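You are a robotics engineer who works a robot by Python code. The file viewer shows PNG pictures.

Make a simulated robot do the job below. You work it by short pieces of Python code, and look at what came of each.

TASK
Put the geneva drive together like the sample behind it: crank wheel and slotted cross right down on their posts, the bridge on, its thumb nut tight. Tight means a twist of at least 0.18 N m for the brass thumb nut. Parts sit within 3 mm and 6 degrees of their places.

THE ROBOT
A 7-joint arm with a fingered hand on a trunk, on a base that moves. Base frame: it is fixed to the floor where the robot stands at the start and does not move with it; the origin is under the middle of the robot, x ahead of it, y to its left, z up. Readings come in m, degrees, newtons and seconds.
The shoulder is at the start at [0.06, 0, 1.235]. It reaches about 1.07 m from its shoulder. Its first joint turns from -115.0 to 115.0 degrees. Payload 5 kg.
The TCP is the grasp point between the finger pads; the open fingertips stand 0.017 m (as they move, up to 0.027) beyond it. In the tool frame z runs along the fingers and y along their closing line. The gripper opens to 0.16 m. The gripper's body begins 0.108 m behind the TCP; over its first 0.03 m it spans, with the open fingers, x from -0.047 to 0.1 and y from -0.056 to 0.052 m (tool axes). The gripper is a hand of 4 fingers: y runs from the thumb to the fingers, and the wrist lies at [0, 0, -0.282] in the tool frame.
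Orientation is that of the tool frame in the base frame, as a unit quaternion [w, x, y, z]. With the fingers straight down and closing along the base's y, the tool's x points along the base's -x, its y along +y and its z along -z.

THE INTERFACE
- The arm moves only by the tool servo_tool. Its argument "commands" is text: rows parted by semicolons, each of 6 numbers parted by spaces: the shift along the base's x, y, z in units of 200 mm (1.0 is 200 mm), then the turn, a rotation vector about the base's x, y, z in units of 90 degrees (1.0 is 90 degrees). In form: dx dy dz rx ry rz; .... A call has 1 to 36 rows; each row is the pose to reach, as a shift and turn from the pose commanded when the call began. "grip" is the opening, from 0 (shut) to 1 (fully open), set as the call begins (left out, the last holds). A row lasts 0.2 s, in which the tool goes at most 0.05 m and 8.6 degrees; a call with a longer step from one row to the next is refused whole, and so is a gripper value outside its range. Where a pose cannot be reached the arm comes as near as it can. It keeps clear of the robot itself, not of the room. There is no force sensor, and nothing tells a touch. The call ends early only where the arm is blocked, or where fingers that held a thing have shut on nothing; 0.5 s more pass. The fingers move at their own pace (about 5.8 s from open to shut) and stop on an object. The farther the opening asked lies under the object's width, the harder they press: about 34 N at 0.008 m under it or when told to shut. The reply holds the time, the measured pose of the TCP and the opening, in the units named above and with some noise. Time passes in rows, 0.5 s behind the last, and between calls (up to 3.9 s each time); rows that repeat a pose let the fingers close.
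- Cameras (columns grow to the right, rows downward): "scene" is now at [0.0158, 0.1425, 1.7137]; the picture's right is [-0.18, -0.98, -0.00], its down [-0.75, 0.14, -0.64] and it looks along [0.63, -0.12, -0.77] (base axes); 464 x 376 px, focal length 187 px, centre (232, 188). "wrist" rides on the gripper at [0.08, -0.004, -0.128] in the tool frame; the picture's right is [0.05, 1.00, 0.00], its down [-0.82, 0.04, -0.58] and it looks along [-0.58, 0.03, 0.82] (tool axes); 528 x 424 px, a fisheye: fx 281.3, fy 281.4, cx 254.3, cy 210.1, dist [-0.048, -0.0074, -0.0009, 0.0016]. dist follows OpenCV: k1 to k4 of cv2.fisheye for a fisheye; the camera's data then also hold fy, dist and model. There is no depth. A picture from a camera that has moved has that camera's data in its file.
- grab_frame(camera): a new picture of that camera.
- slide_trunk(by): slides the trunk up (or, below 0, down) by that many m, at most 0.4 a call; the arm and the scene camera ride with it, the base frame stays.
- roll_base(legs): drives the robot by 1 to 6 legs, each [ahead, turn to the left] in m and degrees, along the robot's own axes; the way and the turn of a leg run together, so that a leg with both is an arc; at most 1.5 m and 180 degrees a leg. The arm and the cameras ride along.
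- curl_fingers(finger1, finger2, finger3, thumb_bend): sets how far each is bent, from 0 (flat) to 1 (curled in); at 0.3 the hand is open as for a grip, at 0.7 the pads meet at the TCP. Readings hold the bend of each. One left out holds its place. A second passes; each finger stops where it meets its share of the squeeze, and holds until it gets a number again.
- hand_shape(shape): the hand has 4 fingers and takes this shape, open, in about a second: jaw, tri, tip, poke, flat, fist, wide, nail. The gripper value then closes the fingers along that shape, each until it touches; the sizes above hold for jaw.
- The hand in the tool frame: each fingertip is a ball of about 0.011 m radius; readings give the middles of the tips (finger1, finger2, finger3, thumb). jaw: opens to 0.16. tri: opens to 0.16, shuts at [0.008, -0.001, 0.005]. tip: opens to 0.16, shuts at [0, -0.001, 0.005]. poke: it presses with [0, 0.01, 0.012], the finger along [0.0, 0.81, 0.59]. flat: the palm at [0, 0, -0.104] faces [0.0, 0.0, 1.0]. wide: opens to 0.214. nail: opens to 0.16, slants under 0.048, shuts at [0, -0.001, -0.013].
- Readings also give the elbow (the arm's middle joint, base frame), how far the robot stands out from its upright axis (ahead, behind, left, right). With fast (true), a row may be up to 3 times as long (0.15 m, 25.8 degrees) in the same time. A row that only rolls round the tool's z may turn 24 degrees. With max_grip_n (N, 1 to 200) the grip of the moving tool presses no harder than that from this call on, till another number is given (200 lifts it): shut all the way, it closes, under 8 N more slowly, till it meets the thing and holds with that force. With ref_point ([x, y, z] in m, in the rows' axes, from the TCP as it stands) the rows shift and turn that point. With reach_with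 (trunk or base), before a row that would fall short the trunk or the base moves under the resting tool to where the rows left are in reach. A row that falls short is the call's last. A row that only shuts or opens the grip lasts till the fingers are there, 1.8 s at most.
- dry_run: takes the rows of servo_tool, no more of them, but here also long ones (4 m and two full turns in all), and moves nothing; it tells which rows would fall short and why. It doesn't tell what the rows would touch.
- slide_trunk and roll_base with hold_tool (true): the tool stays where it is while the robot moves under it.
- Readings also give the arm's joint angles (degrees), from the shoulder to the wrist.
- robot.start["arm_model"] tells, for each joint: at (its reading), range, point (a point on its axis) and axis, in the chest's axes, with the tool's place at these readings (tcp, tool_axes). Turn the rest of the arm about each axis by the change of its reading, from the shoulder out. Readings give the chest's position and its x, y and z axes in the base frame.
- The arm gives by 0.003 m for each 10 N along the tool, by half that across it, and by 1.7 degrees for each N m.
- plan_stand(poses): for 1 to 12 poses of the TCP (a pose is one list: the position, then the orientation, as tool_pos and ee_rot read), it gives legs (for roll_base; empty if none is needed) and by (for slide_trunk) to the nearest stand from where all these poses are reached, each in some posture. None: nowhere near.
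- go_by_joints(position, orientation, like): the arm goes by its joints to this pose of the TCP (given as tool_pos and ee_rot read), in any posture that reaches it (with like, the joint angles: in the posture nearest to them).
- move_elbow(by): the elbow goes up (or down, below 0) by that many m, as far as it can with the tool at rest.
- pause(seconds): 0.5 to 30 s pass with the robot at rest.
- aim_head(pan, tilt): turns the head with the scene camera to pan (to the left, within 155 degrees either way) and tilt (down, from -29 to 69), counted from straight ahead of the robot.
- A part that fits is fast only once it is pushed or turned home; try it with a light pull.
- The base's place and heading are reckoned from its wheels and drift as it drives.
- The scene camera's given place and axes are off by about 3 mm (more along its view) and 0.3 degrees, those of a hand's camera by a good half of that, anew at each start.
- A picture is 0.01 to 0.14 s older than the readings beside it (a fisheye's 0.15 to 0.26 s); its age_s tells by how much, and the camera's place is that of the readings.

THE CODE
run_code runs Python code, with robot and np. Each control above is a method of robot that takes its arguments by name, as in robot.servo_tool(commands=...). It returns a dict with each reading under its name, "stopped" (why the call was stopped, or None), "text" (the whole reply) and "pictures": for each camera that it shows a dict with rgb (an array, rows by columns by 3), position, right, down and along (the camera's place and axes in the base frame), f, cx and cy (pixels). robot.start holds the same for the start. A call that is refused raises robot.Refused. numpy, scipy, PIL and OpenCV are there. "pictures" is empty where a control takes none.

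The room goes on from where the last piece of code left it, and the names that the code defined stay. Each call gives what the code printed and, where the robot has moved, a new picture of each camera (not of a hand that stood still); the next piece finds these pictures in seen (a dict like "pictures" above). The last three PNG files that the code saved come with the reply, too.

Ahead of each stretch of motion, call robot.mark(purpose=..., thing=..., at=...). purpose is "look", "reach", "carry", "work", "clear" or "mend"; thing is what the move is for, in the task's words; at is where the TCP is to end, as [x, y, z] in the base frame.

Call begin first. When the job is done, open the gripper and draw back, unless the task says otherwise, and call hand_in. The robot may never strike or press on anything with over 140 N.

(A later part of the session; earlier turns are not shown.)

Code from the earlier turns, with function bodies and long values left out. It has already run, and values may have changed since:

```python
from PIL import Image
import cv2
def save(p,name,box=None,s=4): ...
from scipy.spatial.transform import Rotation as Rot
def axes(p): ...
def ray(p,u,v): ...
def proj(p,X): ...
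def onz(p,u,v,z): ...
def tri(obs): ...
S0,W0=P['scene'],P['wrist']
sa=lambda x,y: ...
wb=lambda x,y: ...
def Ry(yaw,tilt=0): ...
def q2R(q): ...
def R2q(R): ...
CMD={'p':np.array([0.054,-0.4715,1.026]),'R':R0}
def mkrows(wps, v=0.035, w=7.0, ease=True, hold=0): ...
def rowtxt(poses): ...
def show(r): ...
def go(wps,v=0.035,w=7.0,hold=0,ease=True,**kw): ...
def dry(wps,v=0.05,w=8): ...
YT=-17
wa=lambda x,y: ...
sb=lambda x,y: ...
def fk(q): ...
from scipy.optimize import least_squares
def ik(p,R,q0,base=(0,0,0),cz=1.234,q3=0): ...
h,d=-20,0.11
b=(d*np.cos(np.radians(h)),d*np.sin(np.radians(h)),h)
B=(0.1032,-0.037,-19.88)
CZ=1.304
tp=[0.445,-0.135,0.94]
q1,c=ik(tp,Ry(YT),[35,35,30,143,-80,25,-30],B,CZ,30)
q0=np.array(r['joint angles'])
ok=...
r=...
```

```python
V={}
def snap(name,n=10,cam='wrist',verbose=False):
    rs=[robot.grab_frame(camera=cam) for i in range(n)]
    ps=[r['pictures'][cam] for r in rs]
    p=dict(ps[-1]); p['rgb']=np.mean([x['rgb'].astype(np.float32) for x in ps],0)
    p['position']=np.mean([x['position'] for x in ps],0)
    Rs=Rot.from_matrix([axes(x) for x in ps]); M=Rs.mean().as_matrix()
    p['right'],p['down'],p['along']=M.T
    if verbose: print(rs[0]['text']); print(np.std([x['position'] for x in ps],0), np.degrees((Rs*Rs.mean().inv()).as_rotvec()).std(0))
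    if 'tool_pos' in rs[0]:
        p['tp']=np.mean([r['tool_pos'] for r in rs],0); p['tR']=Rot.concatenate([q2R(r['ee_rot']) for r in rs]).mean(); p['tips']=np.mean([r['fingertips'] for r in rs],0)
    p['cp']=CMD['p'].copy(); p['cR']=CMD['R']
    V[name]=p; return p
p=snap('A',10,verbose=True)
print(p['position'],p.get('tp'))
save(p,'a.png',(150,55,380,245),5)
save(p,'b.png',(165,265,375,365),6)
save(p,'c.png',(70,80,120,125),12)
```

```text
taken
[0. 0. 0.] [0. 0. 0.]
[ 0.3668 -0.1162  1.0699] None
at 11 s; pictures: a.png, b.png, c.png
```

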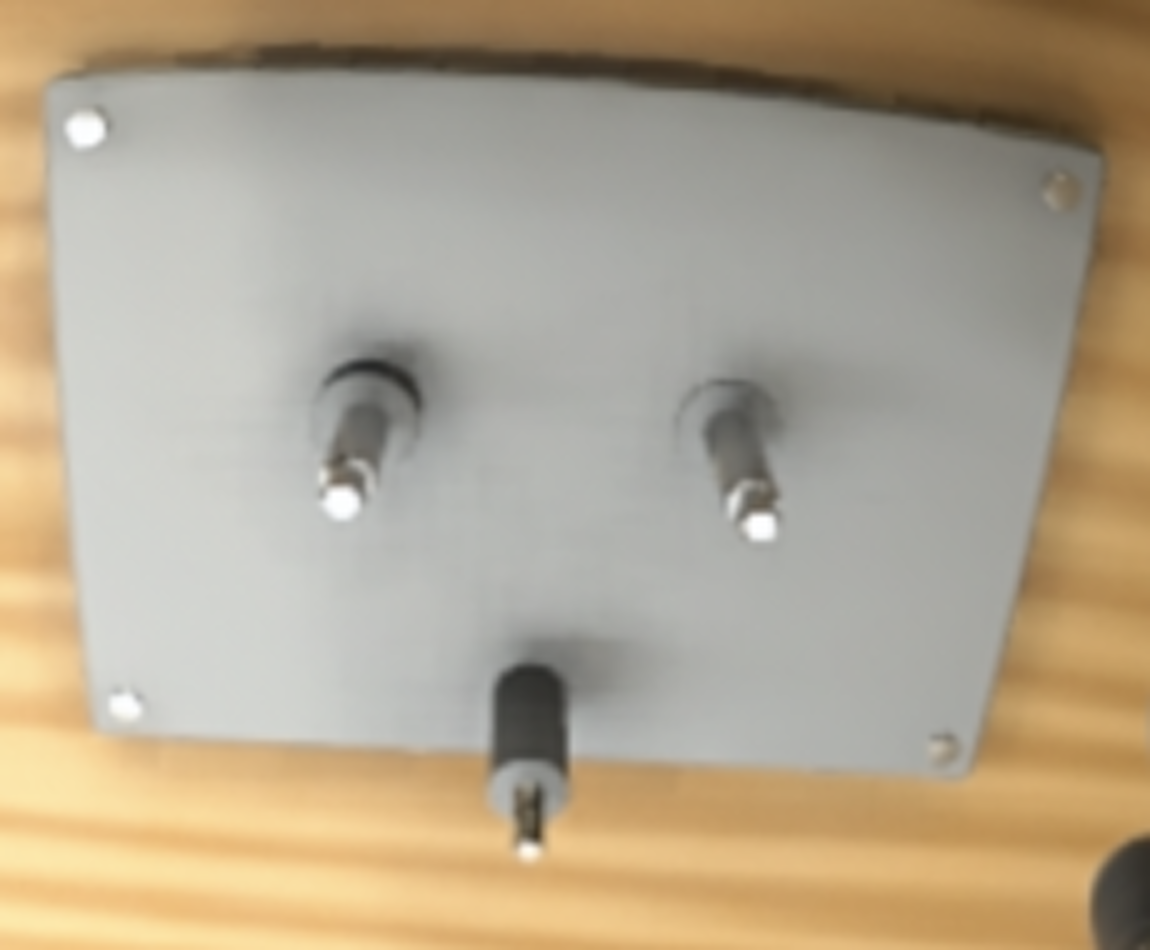

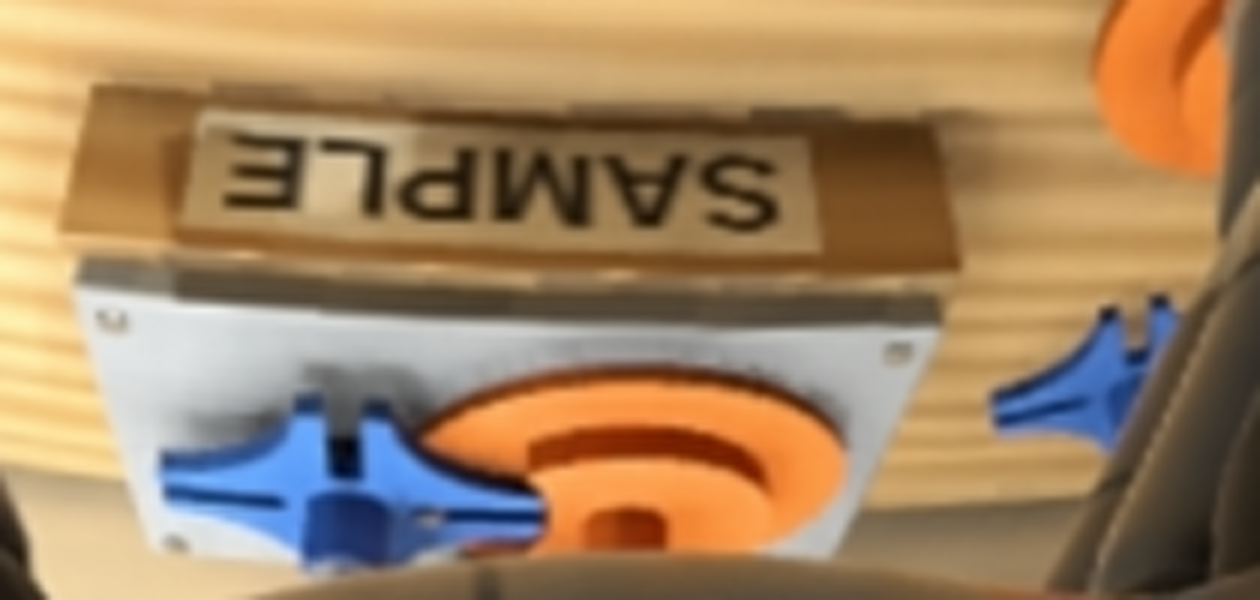

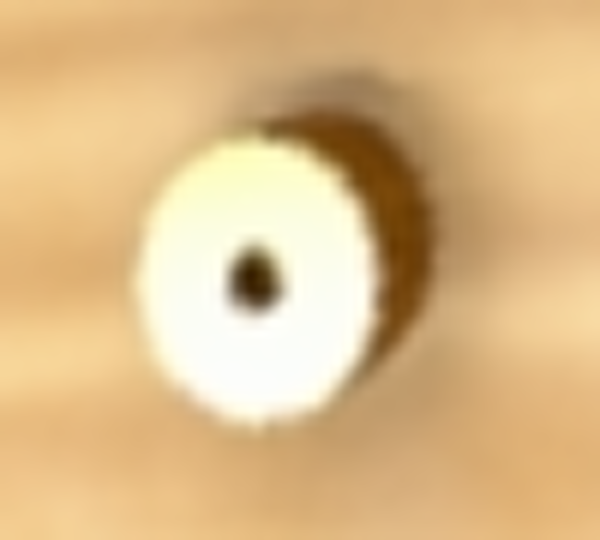

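```python
def camintool(p,tp,tR): return tR.inv().apply(p['position']-tp),(tR.inv()*Rot.from_matrix(axes(p))).as_euler('ZYX',degrees=True)
print(camintool(W0,np.array(robot.start['tool_pos']),q2R(robot.start['ee_rot'])))
print(camintool(V['A'],np.array(r['tool_pos']),q2R(r['ee_rot'])),camintool(V['A'],CMD['p'],CMD['R']))
print(seen['wrist']['position'],r['ee_rot'])
V['A']['r']=r
snap('SA',10,'scene')
robot.mark(purpose='reach',thing='crank wheel',at=[0.565,-0.14,0.95])
r=go([([0.565,-0.14,0.95],Ry(YT))])
p=snap('B'); p['r']=r
print(camintool(p,np.array(r['tool_pos']),q2R(r['ee_rot'])),camintool(p,CMD['p'],CMD['R']))
print(r['pictures']['wrist']['position'],p['position'])
save(p,'a.png',None,2.4)
```

```text
(array([ 0.0816, -0.0045, -0.1292]), array([ 87.0248,  -0.0633, -35.3114]))
(array([ 0.0806, -0.0046, -0.1306]), array([ 87.1816,   0.0174, -35.316 ])) (array([ 0.0803, -0.0049, -0.1299]), array([ 86.8633,   0.0285, -35.4301]))
[ 0.3668 -0.1162  1.0699] [0.001, 0.145, 0.989, 0.0]
t 12.9 stopped None pos [0.5654, -0.1395, 0.9508] ypr [-16.91   0.     0.  ] err mm [0.4 0.5 0.8] w 0.16
  tips [[0.0298, 0.0905, 0.0056], [0.0001, 0.0897, 0.0053], [-0.0298, 0.0898, 0.0064], [0.0002, -0.0921, 0.0038]] bend [0.3, 0.3, 0.3, 0.3]
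  q [26.2, 44.0, 38.6, 126.6, -68.7, 34.9, -42.3] elbow [0.381, -0.2498, 1.561] chest [0.1032, -0.036, 1.3053]
(array([ 0.0799, -0.0039, -0.1281]), array([ 86.9491,  -0.0841, -35.254 ])) (array([ 0.0797, -0.0034, -0.1289]), array([ 86.8576,  -0.0841, -35.254 ]))
Traceback (most recent call last):
  File "code14", line 12, in <module>
    print(r['pictures']['wrist']['position'],p['position'])
          ~~~~~~~~~~~~~^^^^^^^^^
KeyError: 'wrist'
at 13 s; pictures: scene, wrist
```

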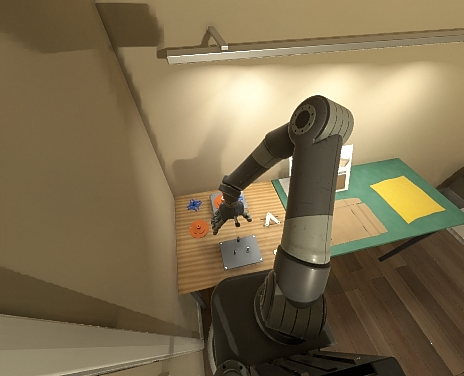

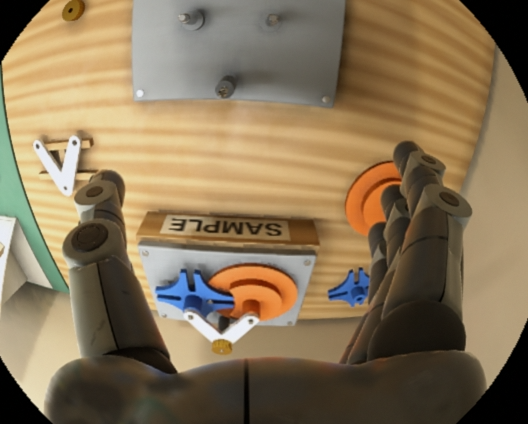

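```python
p=V['B']
save(p,'a.png',(130,0,350,115),6)
save(p,'b.png',(135,235,325,365),7)
save(p,'c.png',(20,120,110,210),10)
```

```text
at 13 s; pictures: a.png, b.png, c.png
```

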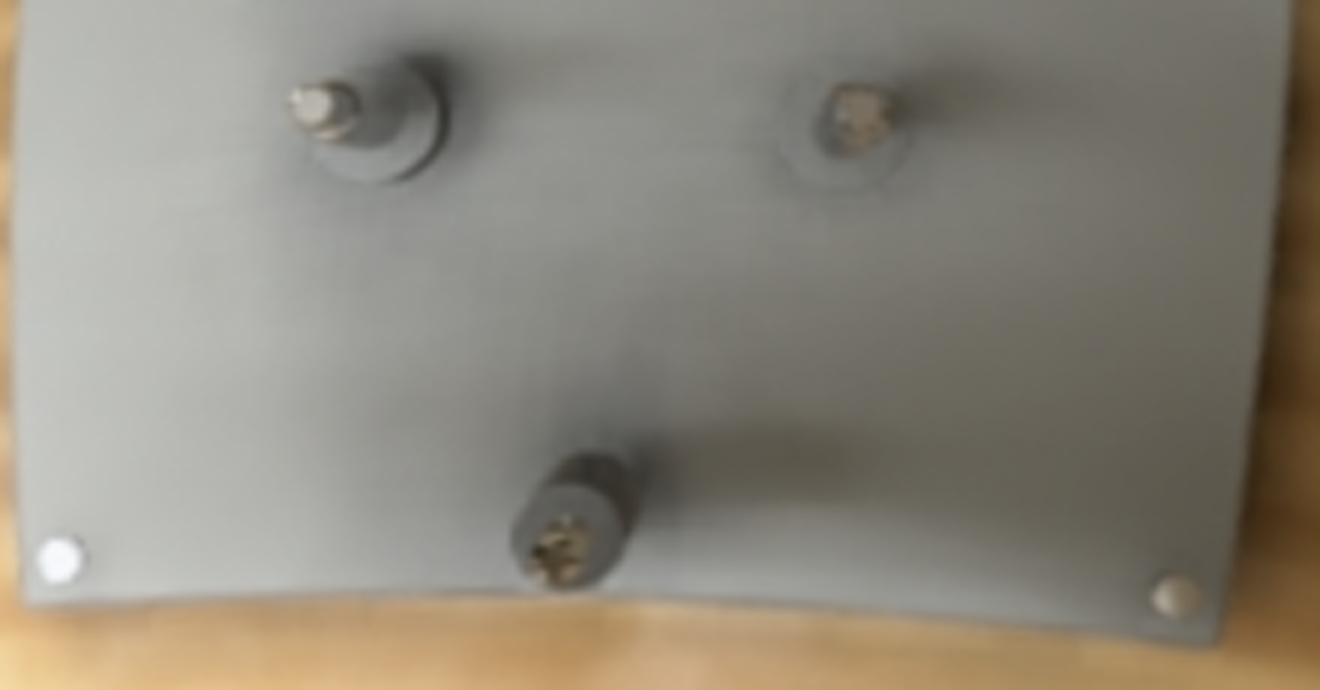

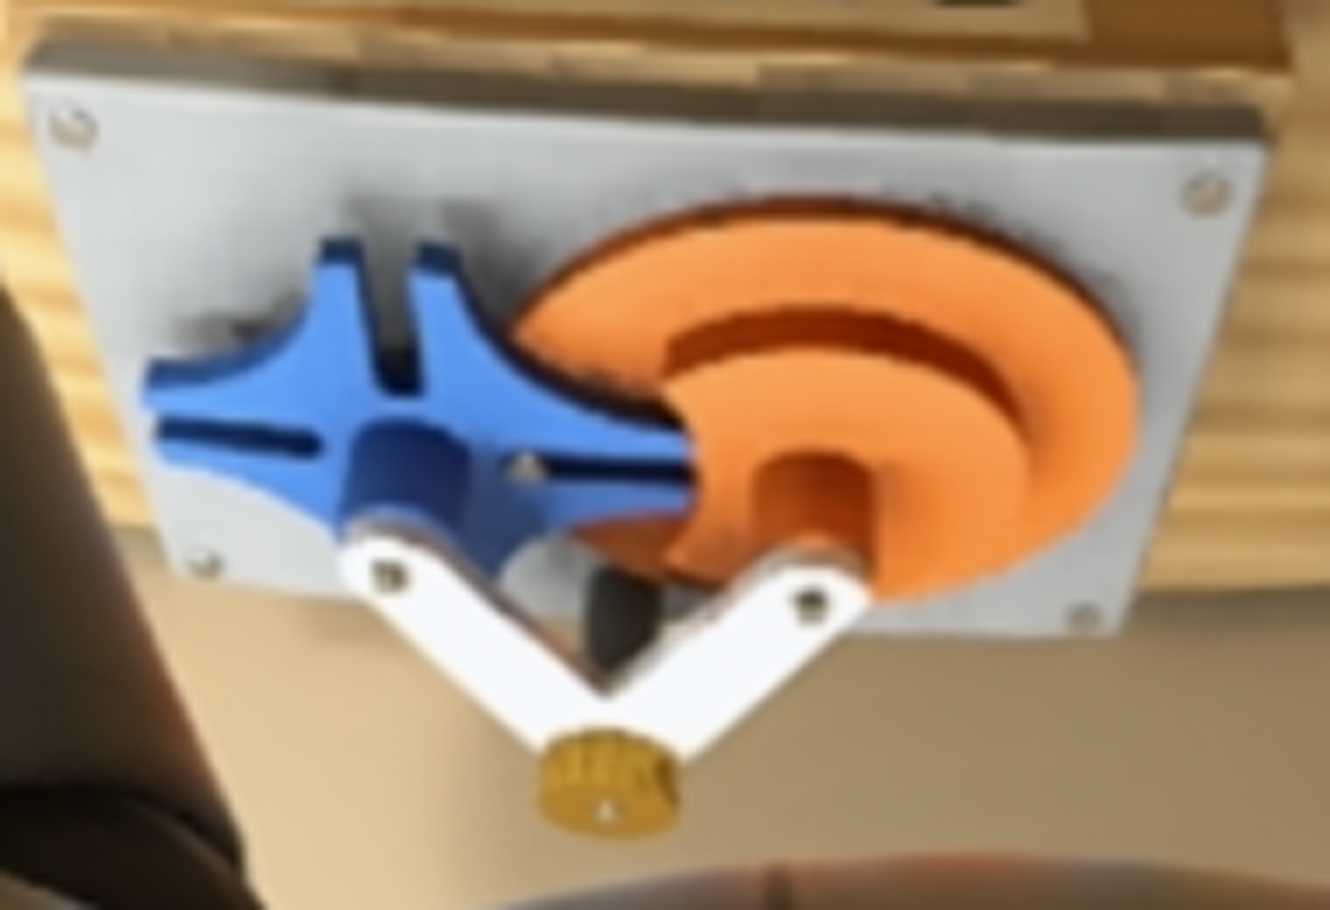

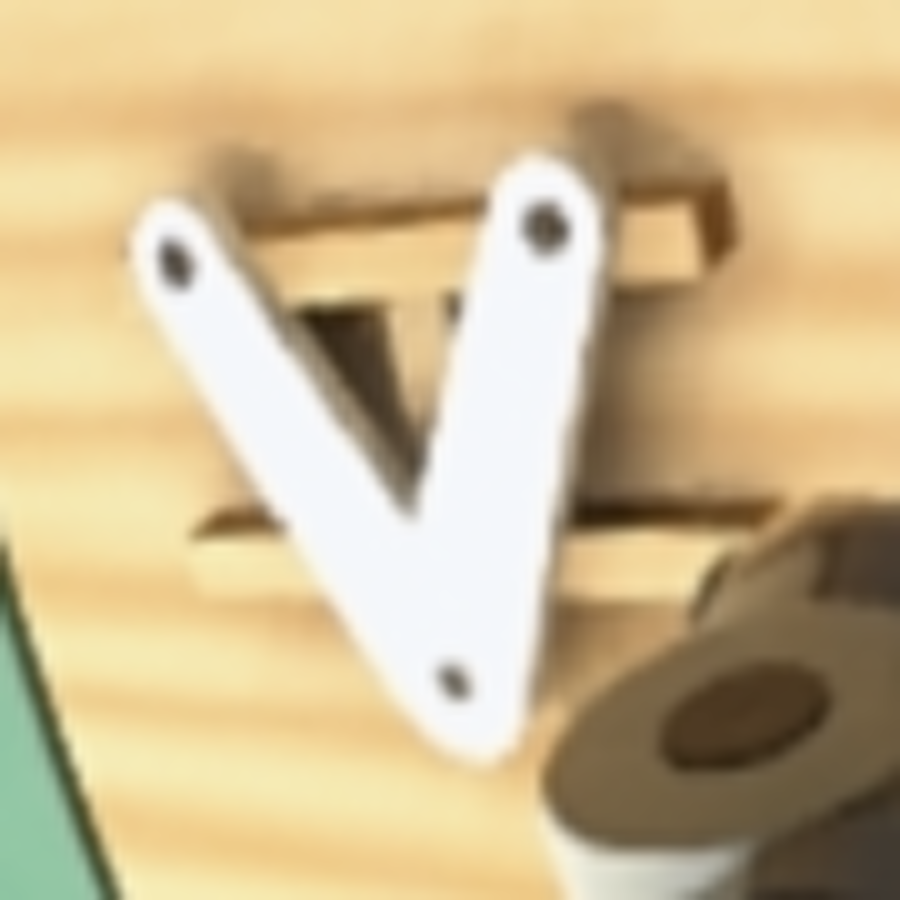

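```python
def cr(box,s): return lambda x,y:(box[0]+(x+.5)/s-.5,box[1]+(y+.5)/s-.5)
CT=np.array([0.0799,-0.0039,-0.1281]); CR=Rot.from_euler('ZYX',[86.98,-0.06,-35.28],degrees=True)
def withpose(p,tp,tR,ct=None,cR=None):
    q=dict(p); q['position']=tp+tR.apply(CT if ct is None else ct); q['right'],q['down'],q['along']=(tR*(CR if cR is None else cR)).as_matrix().T; return q
def cmdcam(p): return withpose(p,p['cp'],p['cR'])
Aa=cr((150,55),5);Ab=cr((165,265),6);Ac=cr((70,80),12);Ba=cr((130,0),6);Bb=cr((135,235),7);Bc=cr((20,120),10)
OBS={'postX':{'A':Aa(342,501),'B':Ba(313,103)},'postC':{'A':Aa(760,526),'B':Ba(864,113)},'stud':{'A':Aa(529,849),'B':Ba(553,562)},
'pillar':{'A':Aa(530,793),'B':Ba(568,536)},'scrBR':{'A':Aa(125,705),'B':Ba(60,560)},'scrBL':{'A':Aa(942,749),'B':Ba(1176,596)},
'collX':{'A':Aa(366,421),'B':Ba(372,122)},'collC':{'A':Aa(728,428),'B':Ba(845,132)},
'cornBL':{'A':Aa(970,777),'B':Ba(1220,646)},'cornBR':{'A':Aa(95,732),'B':Ba(24,606)},
'sFR':{'A':Ab(112,321),'B':Bb(73,130)},'sFL':{'A':Ab(898,353),'B':Bb(1205,195)},'sBR':{'A':Ab(175,545),'B':Bb(204,565)},'spin':{'A':Ab(432,517),'B':Bb(526,470)},
}
for n,o in OBS.items():
    print(n,*tri([(V[k],*uv) for k,uv in o.items()]),'|',*tri([(cmdcam(V[k]),*uv) for k,uv in o.items()]))
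```

```text
postX [ 0.4513 -0.1679  0.8587] [array([-0.17,  0.05]), array([ 0.19, -0.05])] | [ 0.4509 -0.1677  0.8575] [array([-0.73,  0.21]), array([ 0.79, -0.22])]
postC [ 0.4729 -0.1016  0.8572] [array([-0.28,  0.04]), array([ 0.31, -0.05])] | [ 0.4727 -0.1015  0.8557] [array([-0.63,  0.09]), array([ 0.7 , -0.11])]
stud [ 0.5222 -0.1537  0.8679] [array([-0.32,  0.08]), array([ 0.39, -0.1 ])] | [ 0.5221 -0.1538  0.8659] [array([-0.82,  0.21]), array([ 0.99, -0.26])]
pillar [ 0.5219 -0.1534  0.851 ] [array([-0.35,  0.09]), array([ 0.42, -0.11])] | [ 0.5218 -0.1535  0.8489] [array([-0.8,  0.2]), array([ 0.95, -0.24])]
scrBR [ 0.5036 -0.2417  0.8134] [array([-0.38,  0.16]), array([ 0.43, -0.16])] | [ 0.5032 -0.2419  0.8115] [array([-0.84,  0.34]), array([ 0.94, -0.36])]
scrBL [ 0.5581 -0.0662  0.8148] [array([-0.67,  0.05]), array([ 0.79, -0.08])] | [ 0.5586 -0.0659  0.8116] [array([-0.8 ,  0.06]), array([ 0.94, -0.09])]
collX [ 0.4515 -0.1681  0.8209] [array([-0.5 ,  0.14]), array([ 0.53, -0.15])] | [ 0.4512 -0.168   0.8194] [array([-0.94,  0.26]), array([ 1.  , -0.27])]
collC [ 0.4725 -0.1013  0.8126] [array([-0.42,  0.07]), array([ 0.46, -0.08])] | [ 0.4723 -0.1012  0.8108] [array([-0.71,  0.11]), array([ 0.76, -0.13])]
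cornBL [ 0.568  -0.0599  0.8143] [array([-0.74,  0.05]), array([ 0.87, -0.08])] | [ 0.5687 -0.0597  0.8109] [array([-0.85,  0.05]), array([ 0.99, -0.09])]
cornBR [ 0.5088 -0.2517  0.8127] [array([-0.18,  0.07]), array([ 0.2 , -0.08])] | [ 0.5084 -0.2519  0.8108] [array([-0.63,  0.27]), array([ 0.71, -0.28])]
sFR [ 0.6625 -0.2904  0.8655] [array([-0.03,  0.02]), array([ 0.04, -0.02])] | [ 0.6632 -0.2917  0.8627] [array([-0.52,  0.3 ]), array([ 0.64, -0.35])]
sFL [ 0.7131 -0.1165  0.8688] [array([-0.5 ,  0.08]), array([ 0.64, -0.1 ])] | [ 0.7186 -0.1169  0.8627] [array([-0.73,  0.11]), array([ 0.92, -0.14])]
sBR [ 0.7802 -0.326   0.8685] [array([-0.03,  0.02]), array([ 0.03, -0.02])] | [ 0.7829 -0.3286  0.8648] [array([-0.46,  0.32]), array([ 0.57, -0.37])]
spin [ 0.734  -0.234   0.8865] [array([-0.29,  0.14]), array([ 0.38, -0.18])] | [ 0.7378 -0.2361  0.8821] [array([-0.78,  0.38]), array([ 0.98, -0.47])]
at 13 s; pictures: none, as the robot has not moved
```

```python
p=snap('SB',10,'scene')
save(V['SA'],'a.png',(165,180,225,250),14)
c=onz(S0,*sa(277,437),.805); pin=onz(S0,*sa(220,412),.81); print(c,pin,np.degrees(np.arctan2(*(pin-c)[1::-1])),np.linalg.norm(pin-c))
n=np.array([np.sin(np.radians(17.5)),np.cos(np.radians(17.5)),0]); u=np.array([n[1],-n[0],0])
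for uv in [(497,50),(489,110),(466,190)]: X=onz(V['B'],*uv,.8); print(X,X@n)
for uv in [(330,320),(360,315)]: X=onz(V['B'],*uv,.8); print(X,X@u)
print(c@n,c@u, np.array([0.883,-0.04,0])@n,np.array([0.883,-0.04,0])@u)
save(V['B'],'b.png',(300,40,528,340),4)
```

```text
[0.7137 0.0011 0.805 ] [0.742  0.0408 0.81  ] 54.477270812255064 0.04899347665645792
[0.504  0.2063 0.8   ] 0.3482807560237592
[0.5937 0.1811 0.8   ] 0.35122096254021296
[0.7188 0.1476 0.8   ] 0.3569210232268742
[ 0.9629 -0.0888  0.8   ] 0.9450745090911211
[ 0.9698 -0.0282  0.8   ] 0.9333635331957205
0.21569941686417637 0.6803317449683874 0.22737454293234408 0.8541602994908553
at 13 s; pictures: a.png, b.png
```

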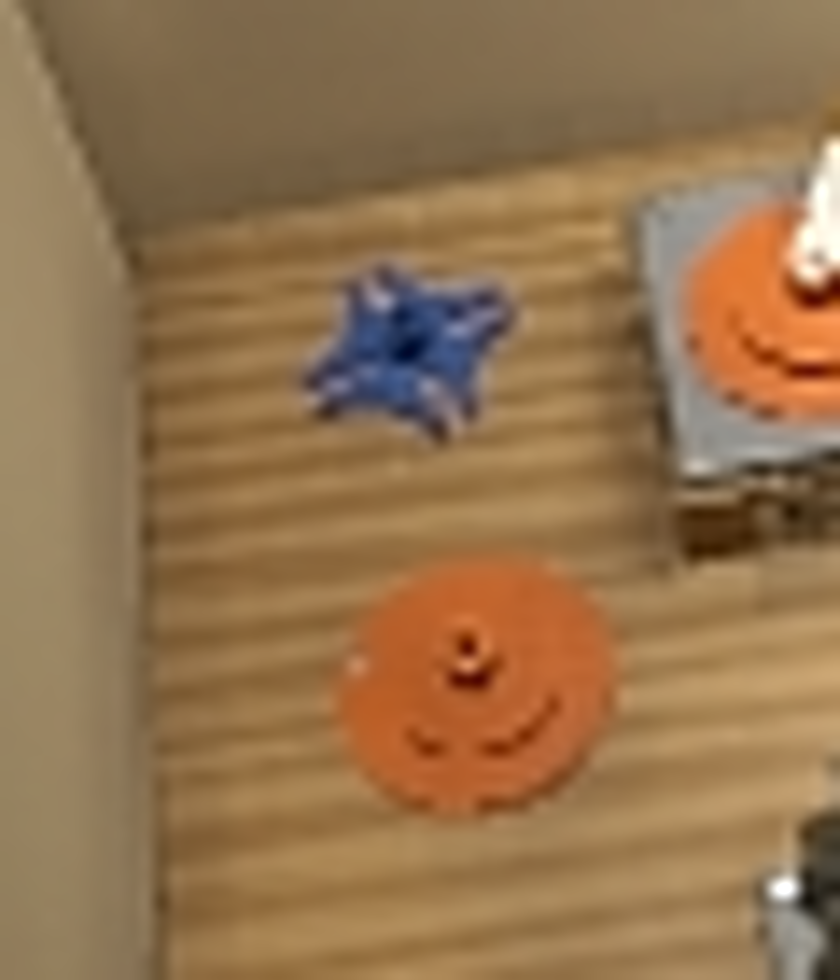

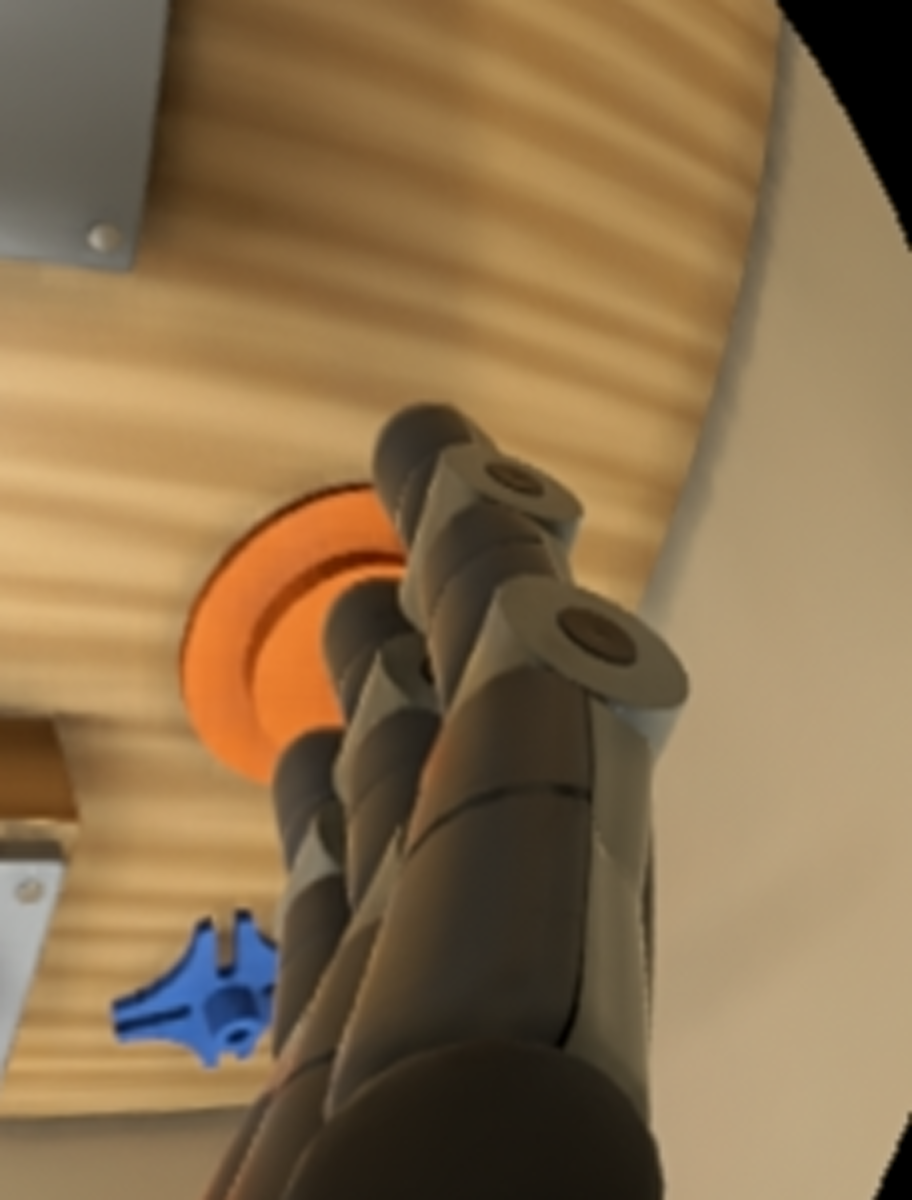

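```python
dry([([0.69,-0.02,0.925],Ry(40)),([0.714,0.001,0.875],Ry(55)),([0.714,0.001,0.83],Ry(55)),([0.7,0.001,0.9],Ry(50)),([0.49,-0.04,0.9],Ry(-107)),([0.473,-0.1015,0.85],Ry(-107))],v=0.1,w=15)
robot.mark(purpose='reach',thing='crank wheel',at=[0.714,0.001,0.875])
r=robot.hand_shape(shape='tip'); show(r)
r=go([([0.69,-0.02,0.925],Ry(40)),([0.714,0.001,0.875],Ry(55))],grip=0.28)
```

```text
every row is in reach
fingertips at the last pose, as now bent (base frame): [[0.568, -0.099, 0.844], [0.559, -0.128, 0.844], [0.55, -0.157, 0.844], [0.385, -0.075, 0.846]]
t 13.8 stopped None pos [0.5657, -0.1395, 0.9503] ypr [-16.91  -0.11   0.02] err mm [0.7 0.5 0.3] w 0.16
  tips [[0.0303, 0.1222, -0.0127], [0.0001, 0.0897, 0.0053], [-0.0306, 0.122, -0.0114], [0.0, -0.0926, 0.0041]] bend [0.04, 0.3, 0.04, 0.27]
  q [26.1, 44.0, 38.5, 126.7, -68.8, 34.7, -42.1] elbow [0.381, -0.2498, 1.561] chest [0.1033, -0.0361, 1.3053]
t 16.6 stopped None pos [0.7133, 0.0001, 0.8754] ypr [54.77  0.15  0.21] err mm [-0.7 -0.9  0.4] w 0.0457
  tips [[0.0301, 0.1239, -0.0134], [0.0001, 0.0319, 0.0055], [-0.03, 0.1254, -0.0144], [0.0008, -0.0347, 0.0042]] bend [0.02, 0.59, 0.02, 0.58]
  q [5.7, 67.2, 42.2, 96.5, -76.7, 51.2, -109.2] elbow [0.505, -0.1919, 1.4291] chest [0.1031, -0.0363, 1.3049]
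at 17 s; pictures: scene, wrist
```

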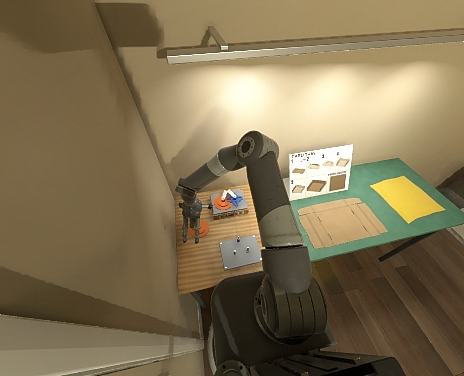

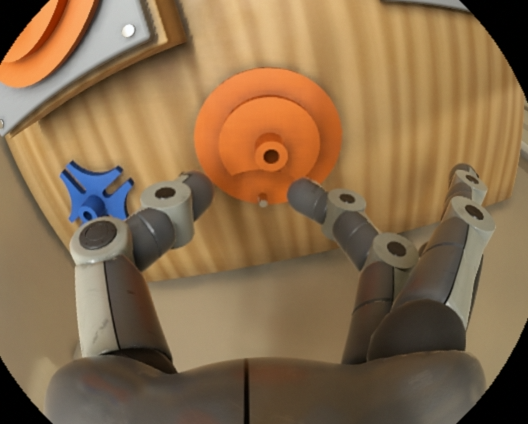

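```python
p=snap('C'); p['r']=r
save(p,'a.png',(185,58,350,218),7)
save(p,'b.png',(50,150,145,230),10)
snap('SC',10,'scene')
```

```text
at 17 s; pictures: a.png, b.png
```

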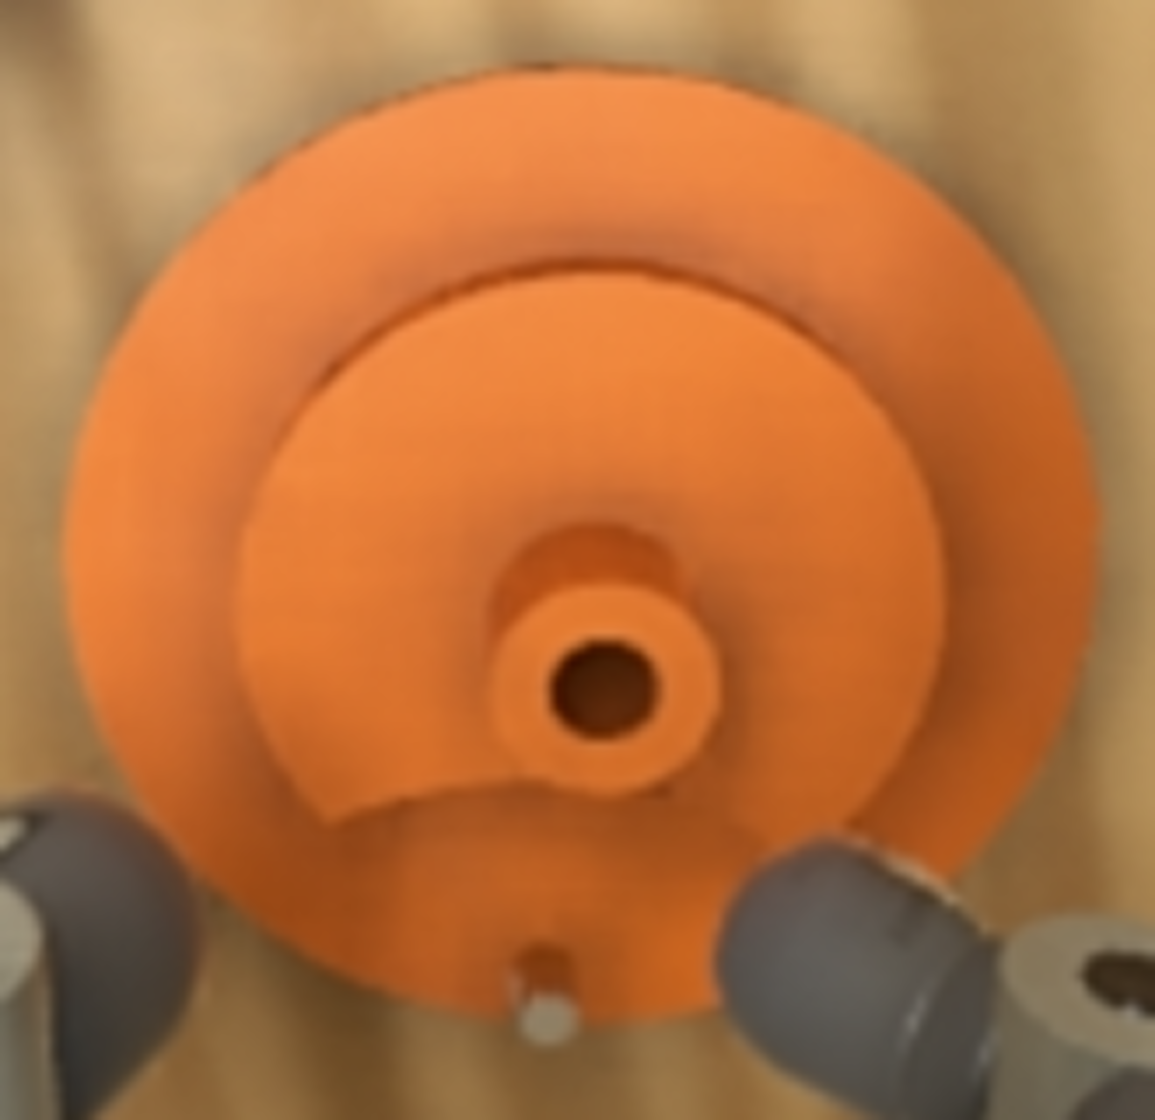

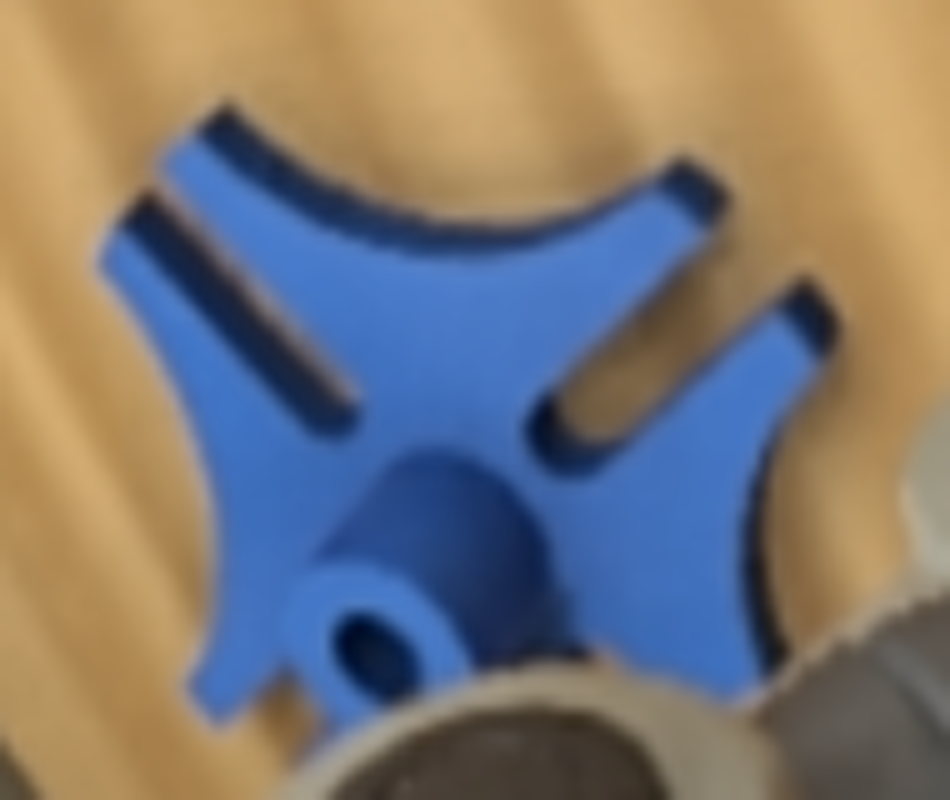

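```python
from scipy.ndimage import map_coordinates, gaussian_filter1d
def circ(c,r,ang,R=None):
    a=np.radians(ang); X=np.c_[r*np.cos(a),r*np.sin(a),0*a]
    if R is not None: X=R.apply(X)
    return X+np.array(c)
def edges(p,X,Xt,rng=2.5,thr=4,wt=None,sign=0):
    # X points, Xt points slightly along tangent; returns edge pixel, normal, ok
    a=proj(p,X); t=proj(p,Xt)-a; t/=np.linalg.norm(t,axis=1)[:,None]; nn=np.c_[t[:,1],-t[:,0]]
    s=np.arange(-rng-1,rng+1.01,0.1); pts=a[:,None,:]+s[None,:,None]*nn[:,None,:]
    if 'spl' not in p:
        from scipy.ndimage import spline_filter
        p['spl']=[spline_filter(np.asarray(p['rgb'],float)[...,k]) for k in range(3)]
    I=np.stack([map_coordinates(p['spl'][k],[pts[...,1],pts[...,0]],order=3,prefilter=False,mode='nearest') for k in range(3)],-1)
    G=gaussian_filter1d(I,4,axis=1,order=1)*10
    g=np.linalg.norm(G,axis=-1) if wt is None else (np.abs(G@np.array(wt)) if sign==0 else sign*(G@np.array(wt)))
    m=np.abs(s)<=rng; g=g[:,m]; s=s[m]; k=g.argmax(1)
    ok=(g.max(1)>thr)&(k>0)&(k<len(s)-1)
    return a+s[k][:,None]*nn,nn,ok
def fitcurves(model,x0,iters=(3,1.5,1.2),prior=None,fs=0.3,verbose=True):
    # model(x) -> list of (view, X, Xt[,kw])
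    x=np.array(x0,float)
    for rng in iters:
        E=[edges(m[0],m[1],m[2],rng,**(m[3] if len(m)>3 else {})) for m in model(x)]
        def res(x,split=False):
            o=[((proj(m[0],m[1])-e[0])*e[1]).sum(1)[e[2]] for m,e in zip(model(x),E)]
            if split: return o
            return np.concatenate(o+([prior(x)] if prior else []))
        s=least_squares(res,x,loss='soft_l1',f_scale=fs,x_scale='jac'); x=s.x
    if verbose: print('rms',[(len(o),round(float(np.sqrt(np.mean(o**2))),2)) for o in res(x,True) if len(o)])
    return x,E
def C(p,c,r,ang,R=None,**kw): ang=np.array(ang,float); return (p,circ(c,r,ang,R),circ(c,r,ang+0.5,R),kw)
def overlay(p,curves,name,box,s,pts=None):
    im=np.asarray(p['rgb'])[box[1]:box[3],box[0]:box[2]].clip(0,255).astype(np.uint8); im=cv2.resize(im,None,fx=s,fy=s,interpolation=cv2.INTER_CUBIC).copy()
    for X in curves:
        for uv in proj(p,X):
            cv2.circle(im,(int(round((uv[0]-box[0]+.5)*s-.5)),int(round((uv[1]-box[1]+.5)*s-.5))),1,(0,255,0),-1)
    if pts is not None:
        for uv in pts: cv2.circle(im,(int(round((uv[0]-box[0]+.5)*s-.5)),int(round((uv[1]-box[1]+.5)*s-.5))),2,(255,0,255),-1)
    Image.fromarray(im).save(name)
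Ca=cr((185,58),7); pc=V['C']
print(onz(pc,*Ca(604,690),.836),onz(pc,*Ca(64,550),.805),onz(pc,*Ca(1100,530),.805),onz(pc,*Ca(590,68),.805),onz(pc,*Ca(620,1022),.805))
print(onz(pc,*Ca(238,610),.814),onz(pc,*Ca(944,590),.814),onz(pc,*Ca(595,272),.814))
def mod(x,pc=V['C'],pb=V['B']):
    cx,cy,z1,R1,z2,R2,z3,R3,R4=x
    return [C(pc,[cx,cy,z1],R1,np.r_[np.arange(110,350,5),np.arange(10,40,5)]),C(pc,[cx,cy,z2],R2,np.arange(115,355,5)),C(pc,[cx,cy,z3],R3,np.arange(60,300,10)),C(pc,[cx,cy,z3],R4,np.arange(0,360,10)),
            C(pb,[cx,cy,z1],R1,np.arange(265,335,4)),C(pb,[cx,cy,z2],R2,np.arange(185,290,4),wt=[1,1,0],sign=1)]
x0=[0.710,0.007,.805,.057,.814,.037,.836,.011,.0052]
x,E=fitcurves(mod,x0,(5,3,1.5,1.2)); print(x)
overlay(pc,[m[1] for m in mod(x)[:4]],'a.png',(185,58,350,218),7)
overlay(V['B'],[m[1] for m in mod(x)[4:]],'b.png',(335,150,415,245),9)
pc2,pb2=cmdcam(V['C']),cmdcam(V['B'])
print(fitcurves(lambda x:mod(x,pc2,pb2),x)[0])
```

```text
[0.7023 0.0018 0.836 ] [ 0.7481 -0.0317  0.805 ] [0.6504 0.026  0.805 ] [ 0.6731 -0.0456  0.805 ] [0.7287 0.0539 0.805 ]
[ 0.7335 -0.0175  0.814 ] [0.6695 0.0195 0.814 ] [ 0.6835 -0.0285  0.814 ]
rms [(13, 0.64), (20, 0.68), (7, 0.36), (11, 0.55), (8, 0.46), (27, 0.48)]
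[0.7069 0.0045 0.8051 0.0581 0.8115 0.0394 0.8384 0.0102 0.0046]
rms [(25, 0.71), (30, 0.57), (10, 0.55), (14, 0.57), (8, 0.42), (24, 0.71)]
[0.7065 0.005  0.8036 0.0596 0.8106 0.0401 0.8384 0.0104 0.0052]
at 17 s; pictures: a.png, b.png
```

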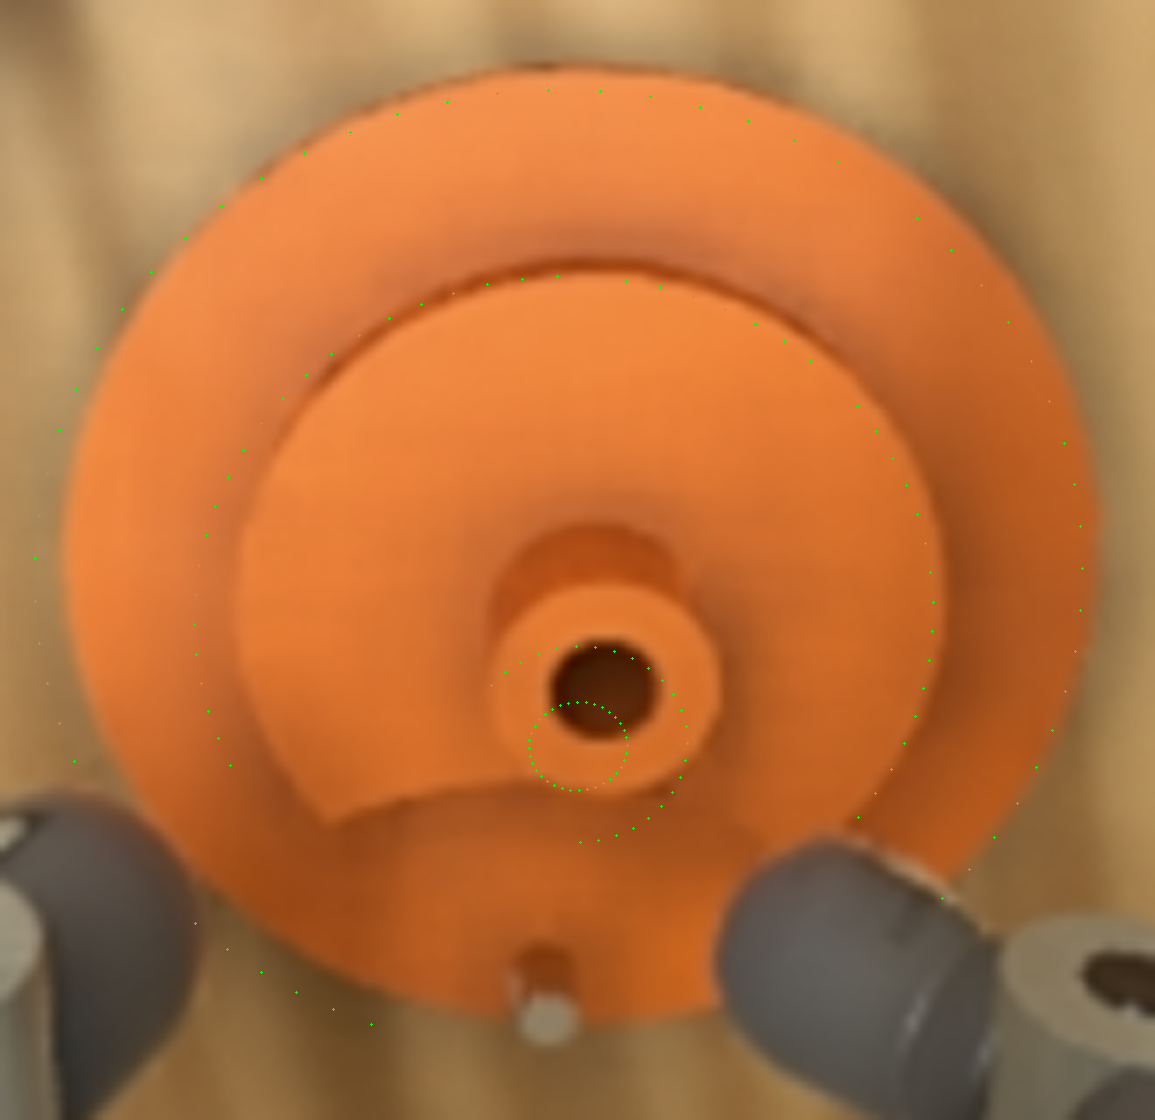

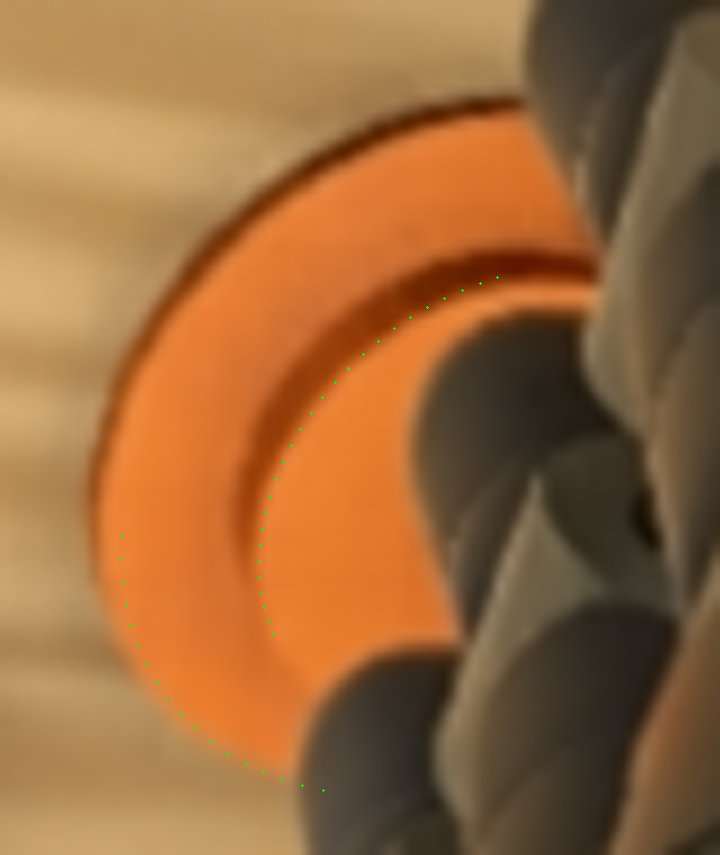

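```python
x0=[0.7017,0.0013,.805,.057,.814,.037,.836,.011,.0052]
x,E=fitcurves(mod,x0,(3,2,1.5,1.2)); print(x); xc=x
overlay(pc,[m[1] for m in mod(x)[:4]],'a.png',(185,58,350,218),5)
overlay(V['B'],[m[1] for m in mod(x)[4:]],'b.png',(335,150,415,245),7)
x2=fitcurves(lambda x:mod(x,pc2,pb2),x)[0]; print(x2)
for pp,xx in((pc,x),(pc2,x2)):
  for z in (.815,.818,.821):
    pin=onz(pp,*Ca(547,1021),z); d=pin[:2]-xx[:2]; print(z,np.linalg.norm(d),np.degrees(np.arctan2(d[1],d[0])))
# fingertip check
r=V['C']['r']; tp=np.array(r['tool_pos']); tR=q2R(r['ee_rot'])
def sph(p,c,rad,ang):
    d=c-p['position']; D=np.linalg.norm(d); d/=D; e1=p['right']-d*(p['right']@d); e1/=np.linalg.norm(e1); e2=np.cross(d,e1)
    a=np.radians(ang); rr=rad*np.sqrt(1-(rad/D)**2)
    return c-d*rad**2/D+rr*(np.outer(np.cos(a),e1)+np.outer(np.sin(a),e2))
overlay(pc,[sph(pc,tp+tR.apply(r['fingertips'][i]),0.011,np.arange(0,360,5)) for i in(1,3)],'c.png',(150,150,350,240),6)
```

```text
rms [(54, 0.22), (48, 0.17), (24, 0.14), (36, 0.12), (1, 0.81), (15, 0.63)]
[0.7029 0.0033 0.8048 0.0571 0.8142 0.0372 0.8325 0.0111 0.0052]
rms [(54, 0.29), (48, 0.17), (24, 0.16), (36, 0.18), (4, 0.64), (9, 0.6)]
[0.7034 0.005  0.8029 0.0573 0.8122 0.0373 0.8306 0.0112 0.0052]
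0.815 0.04987861295681497 53.00659479553334
0.818 0.04788704832171967 52.66214843342194
0.821 0.045897364519548 52.28782355241288
0.815 0.048857264831431726 53.06968940056478
0.818 0.046857234163269534 52.728872450462106
0.821 0.0448590092578567 52.35767829012575
at 17 s; pictures: a.png, b.png, c.png
```

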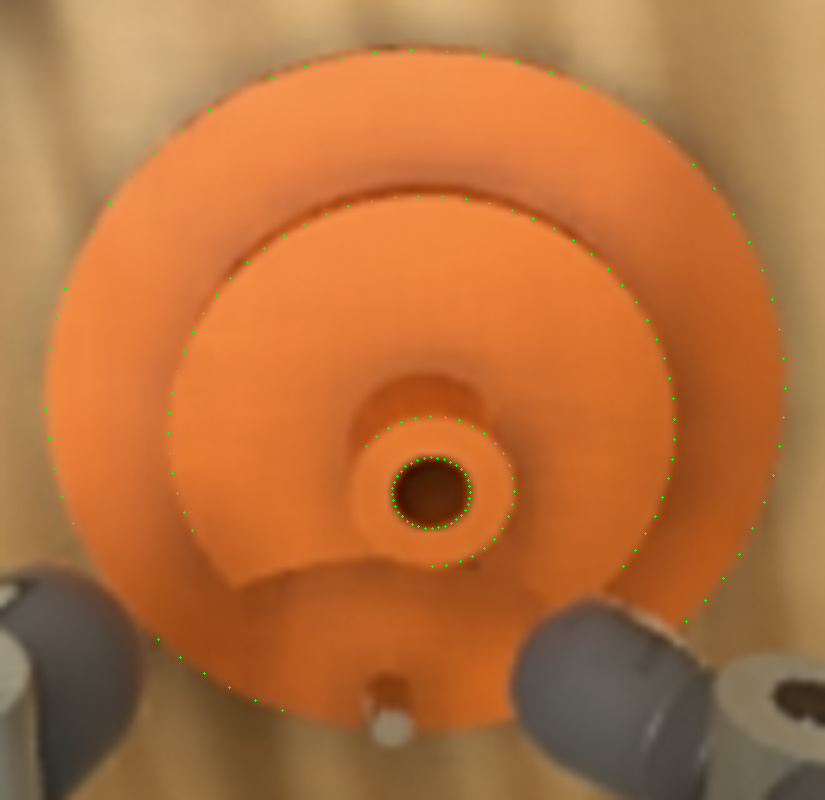

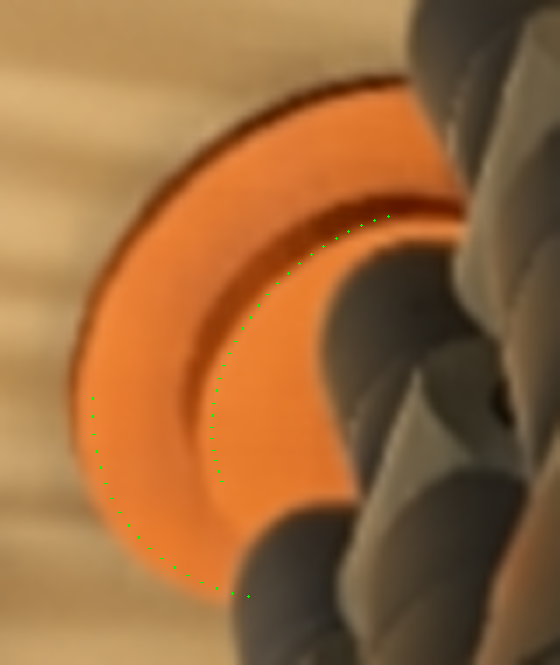

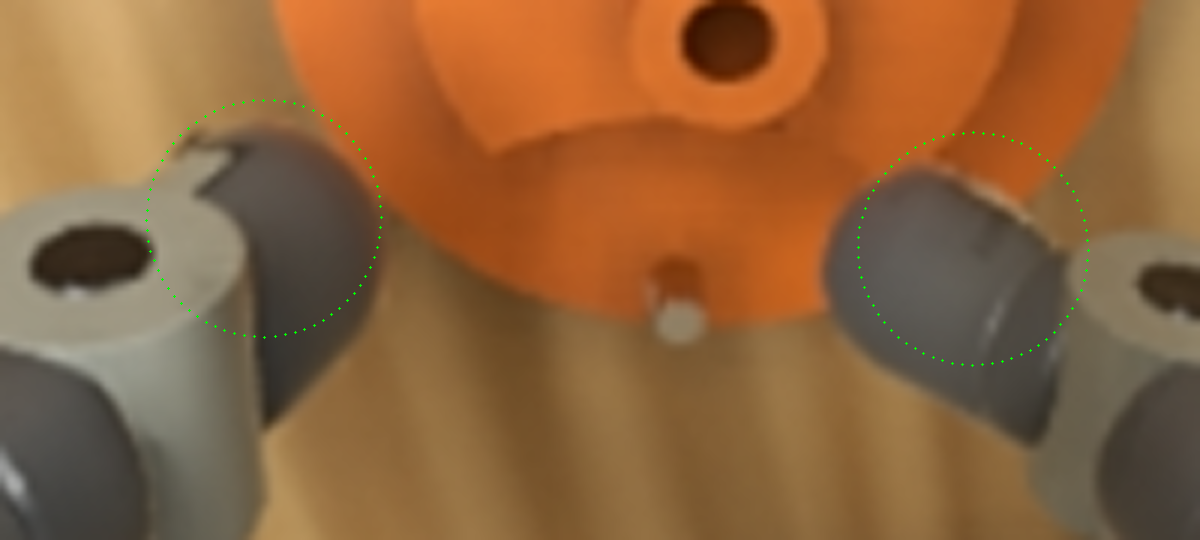

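```python
save(V['C'],'a.png',(0,0,200,150),6)
save(V['B'],'b.png',(320,255,380,315),14)
save(V['A'],'c.png',(320,240,380,350),9)
```

```text
at 17 s; pictures: a.png, b.png, c.png
```

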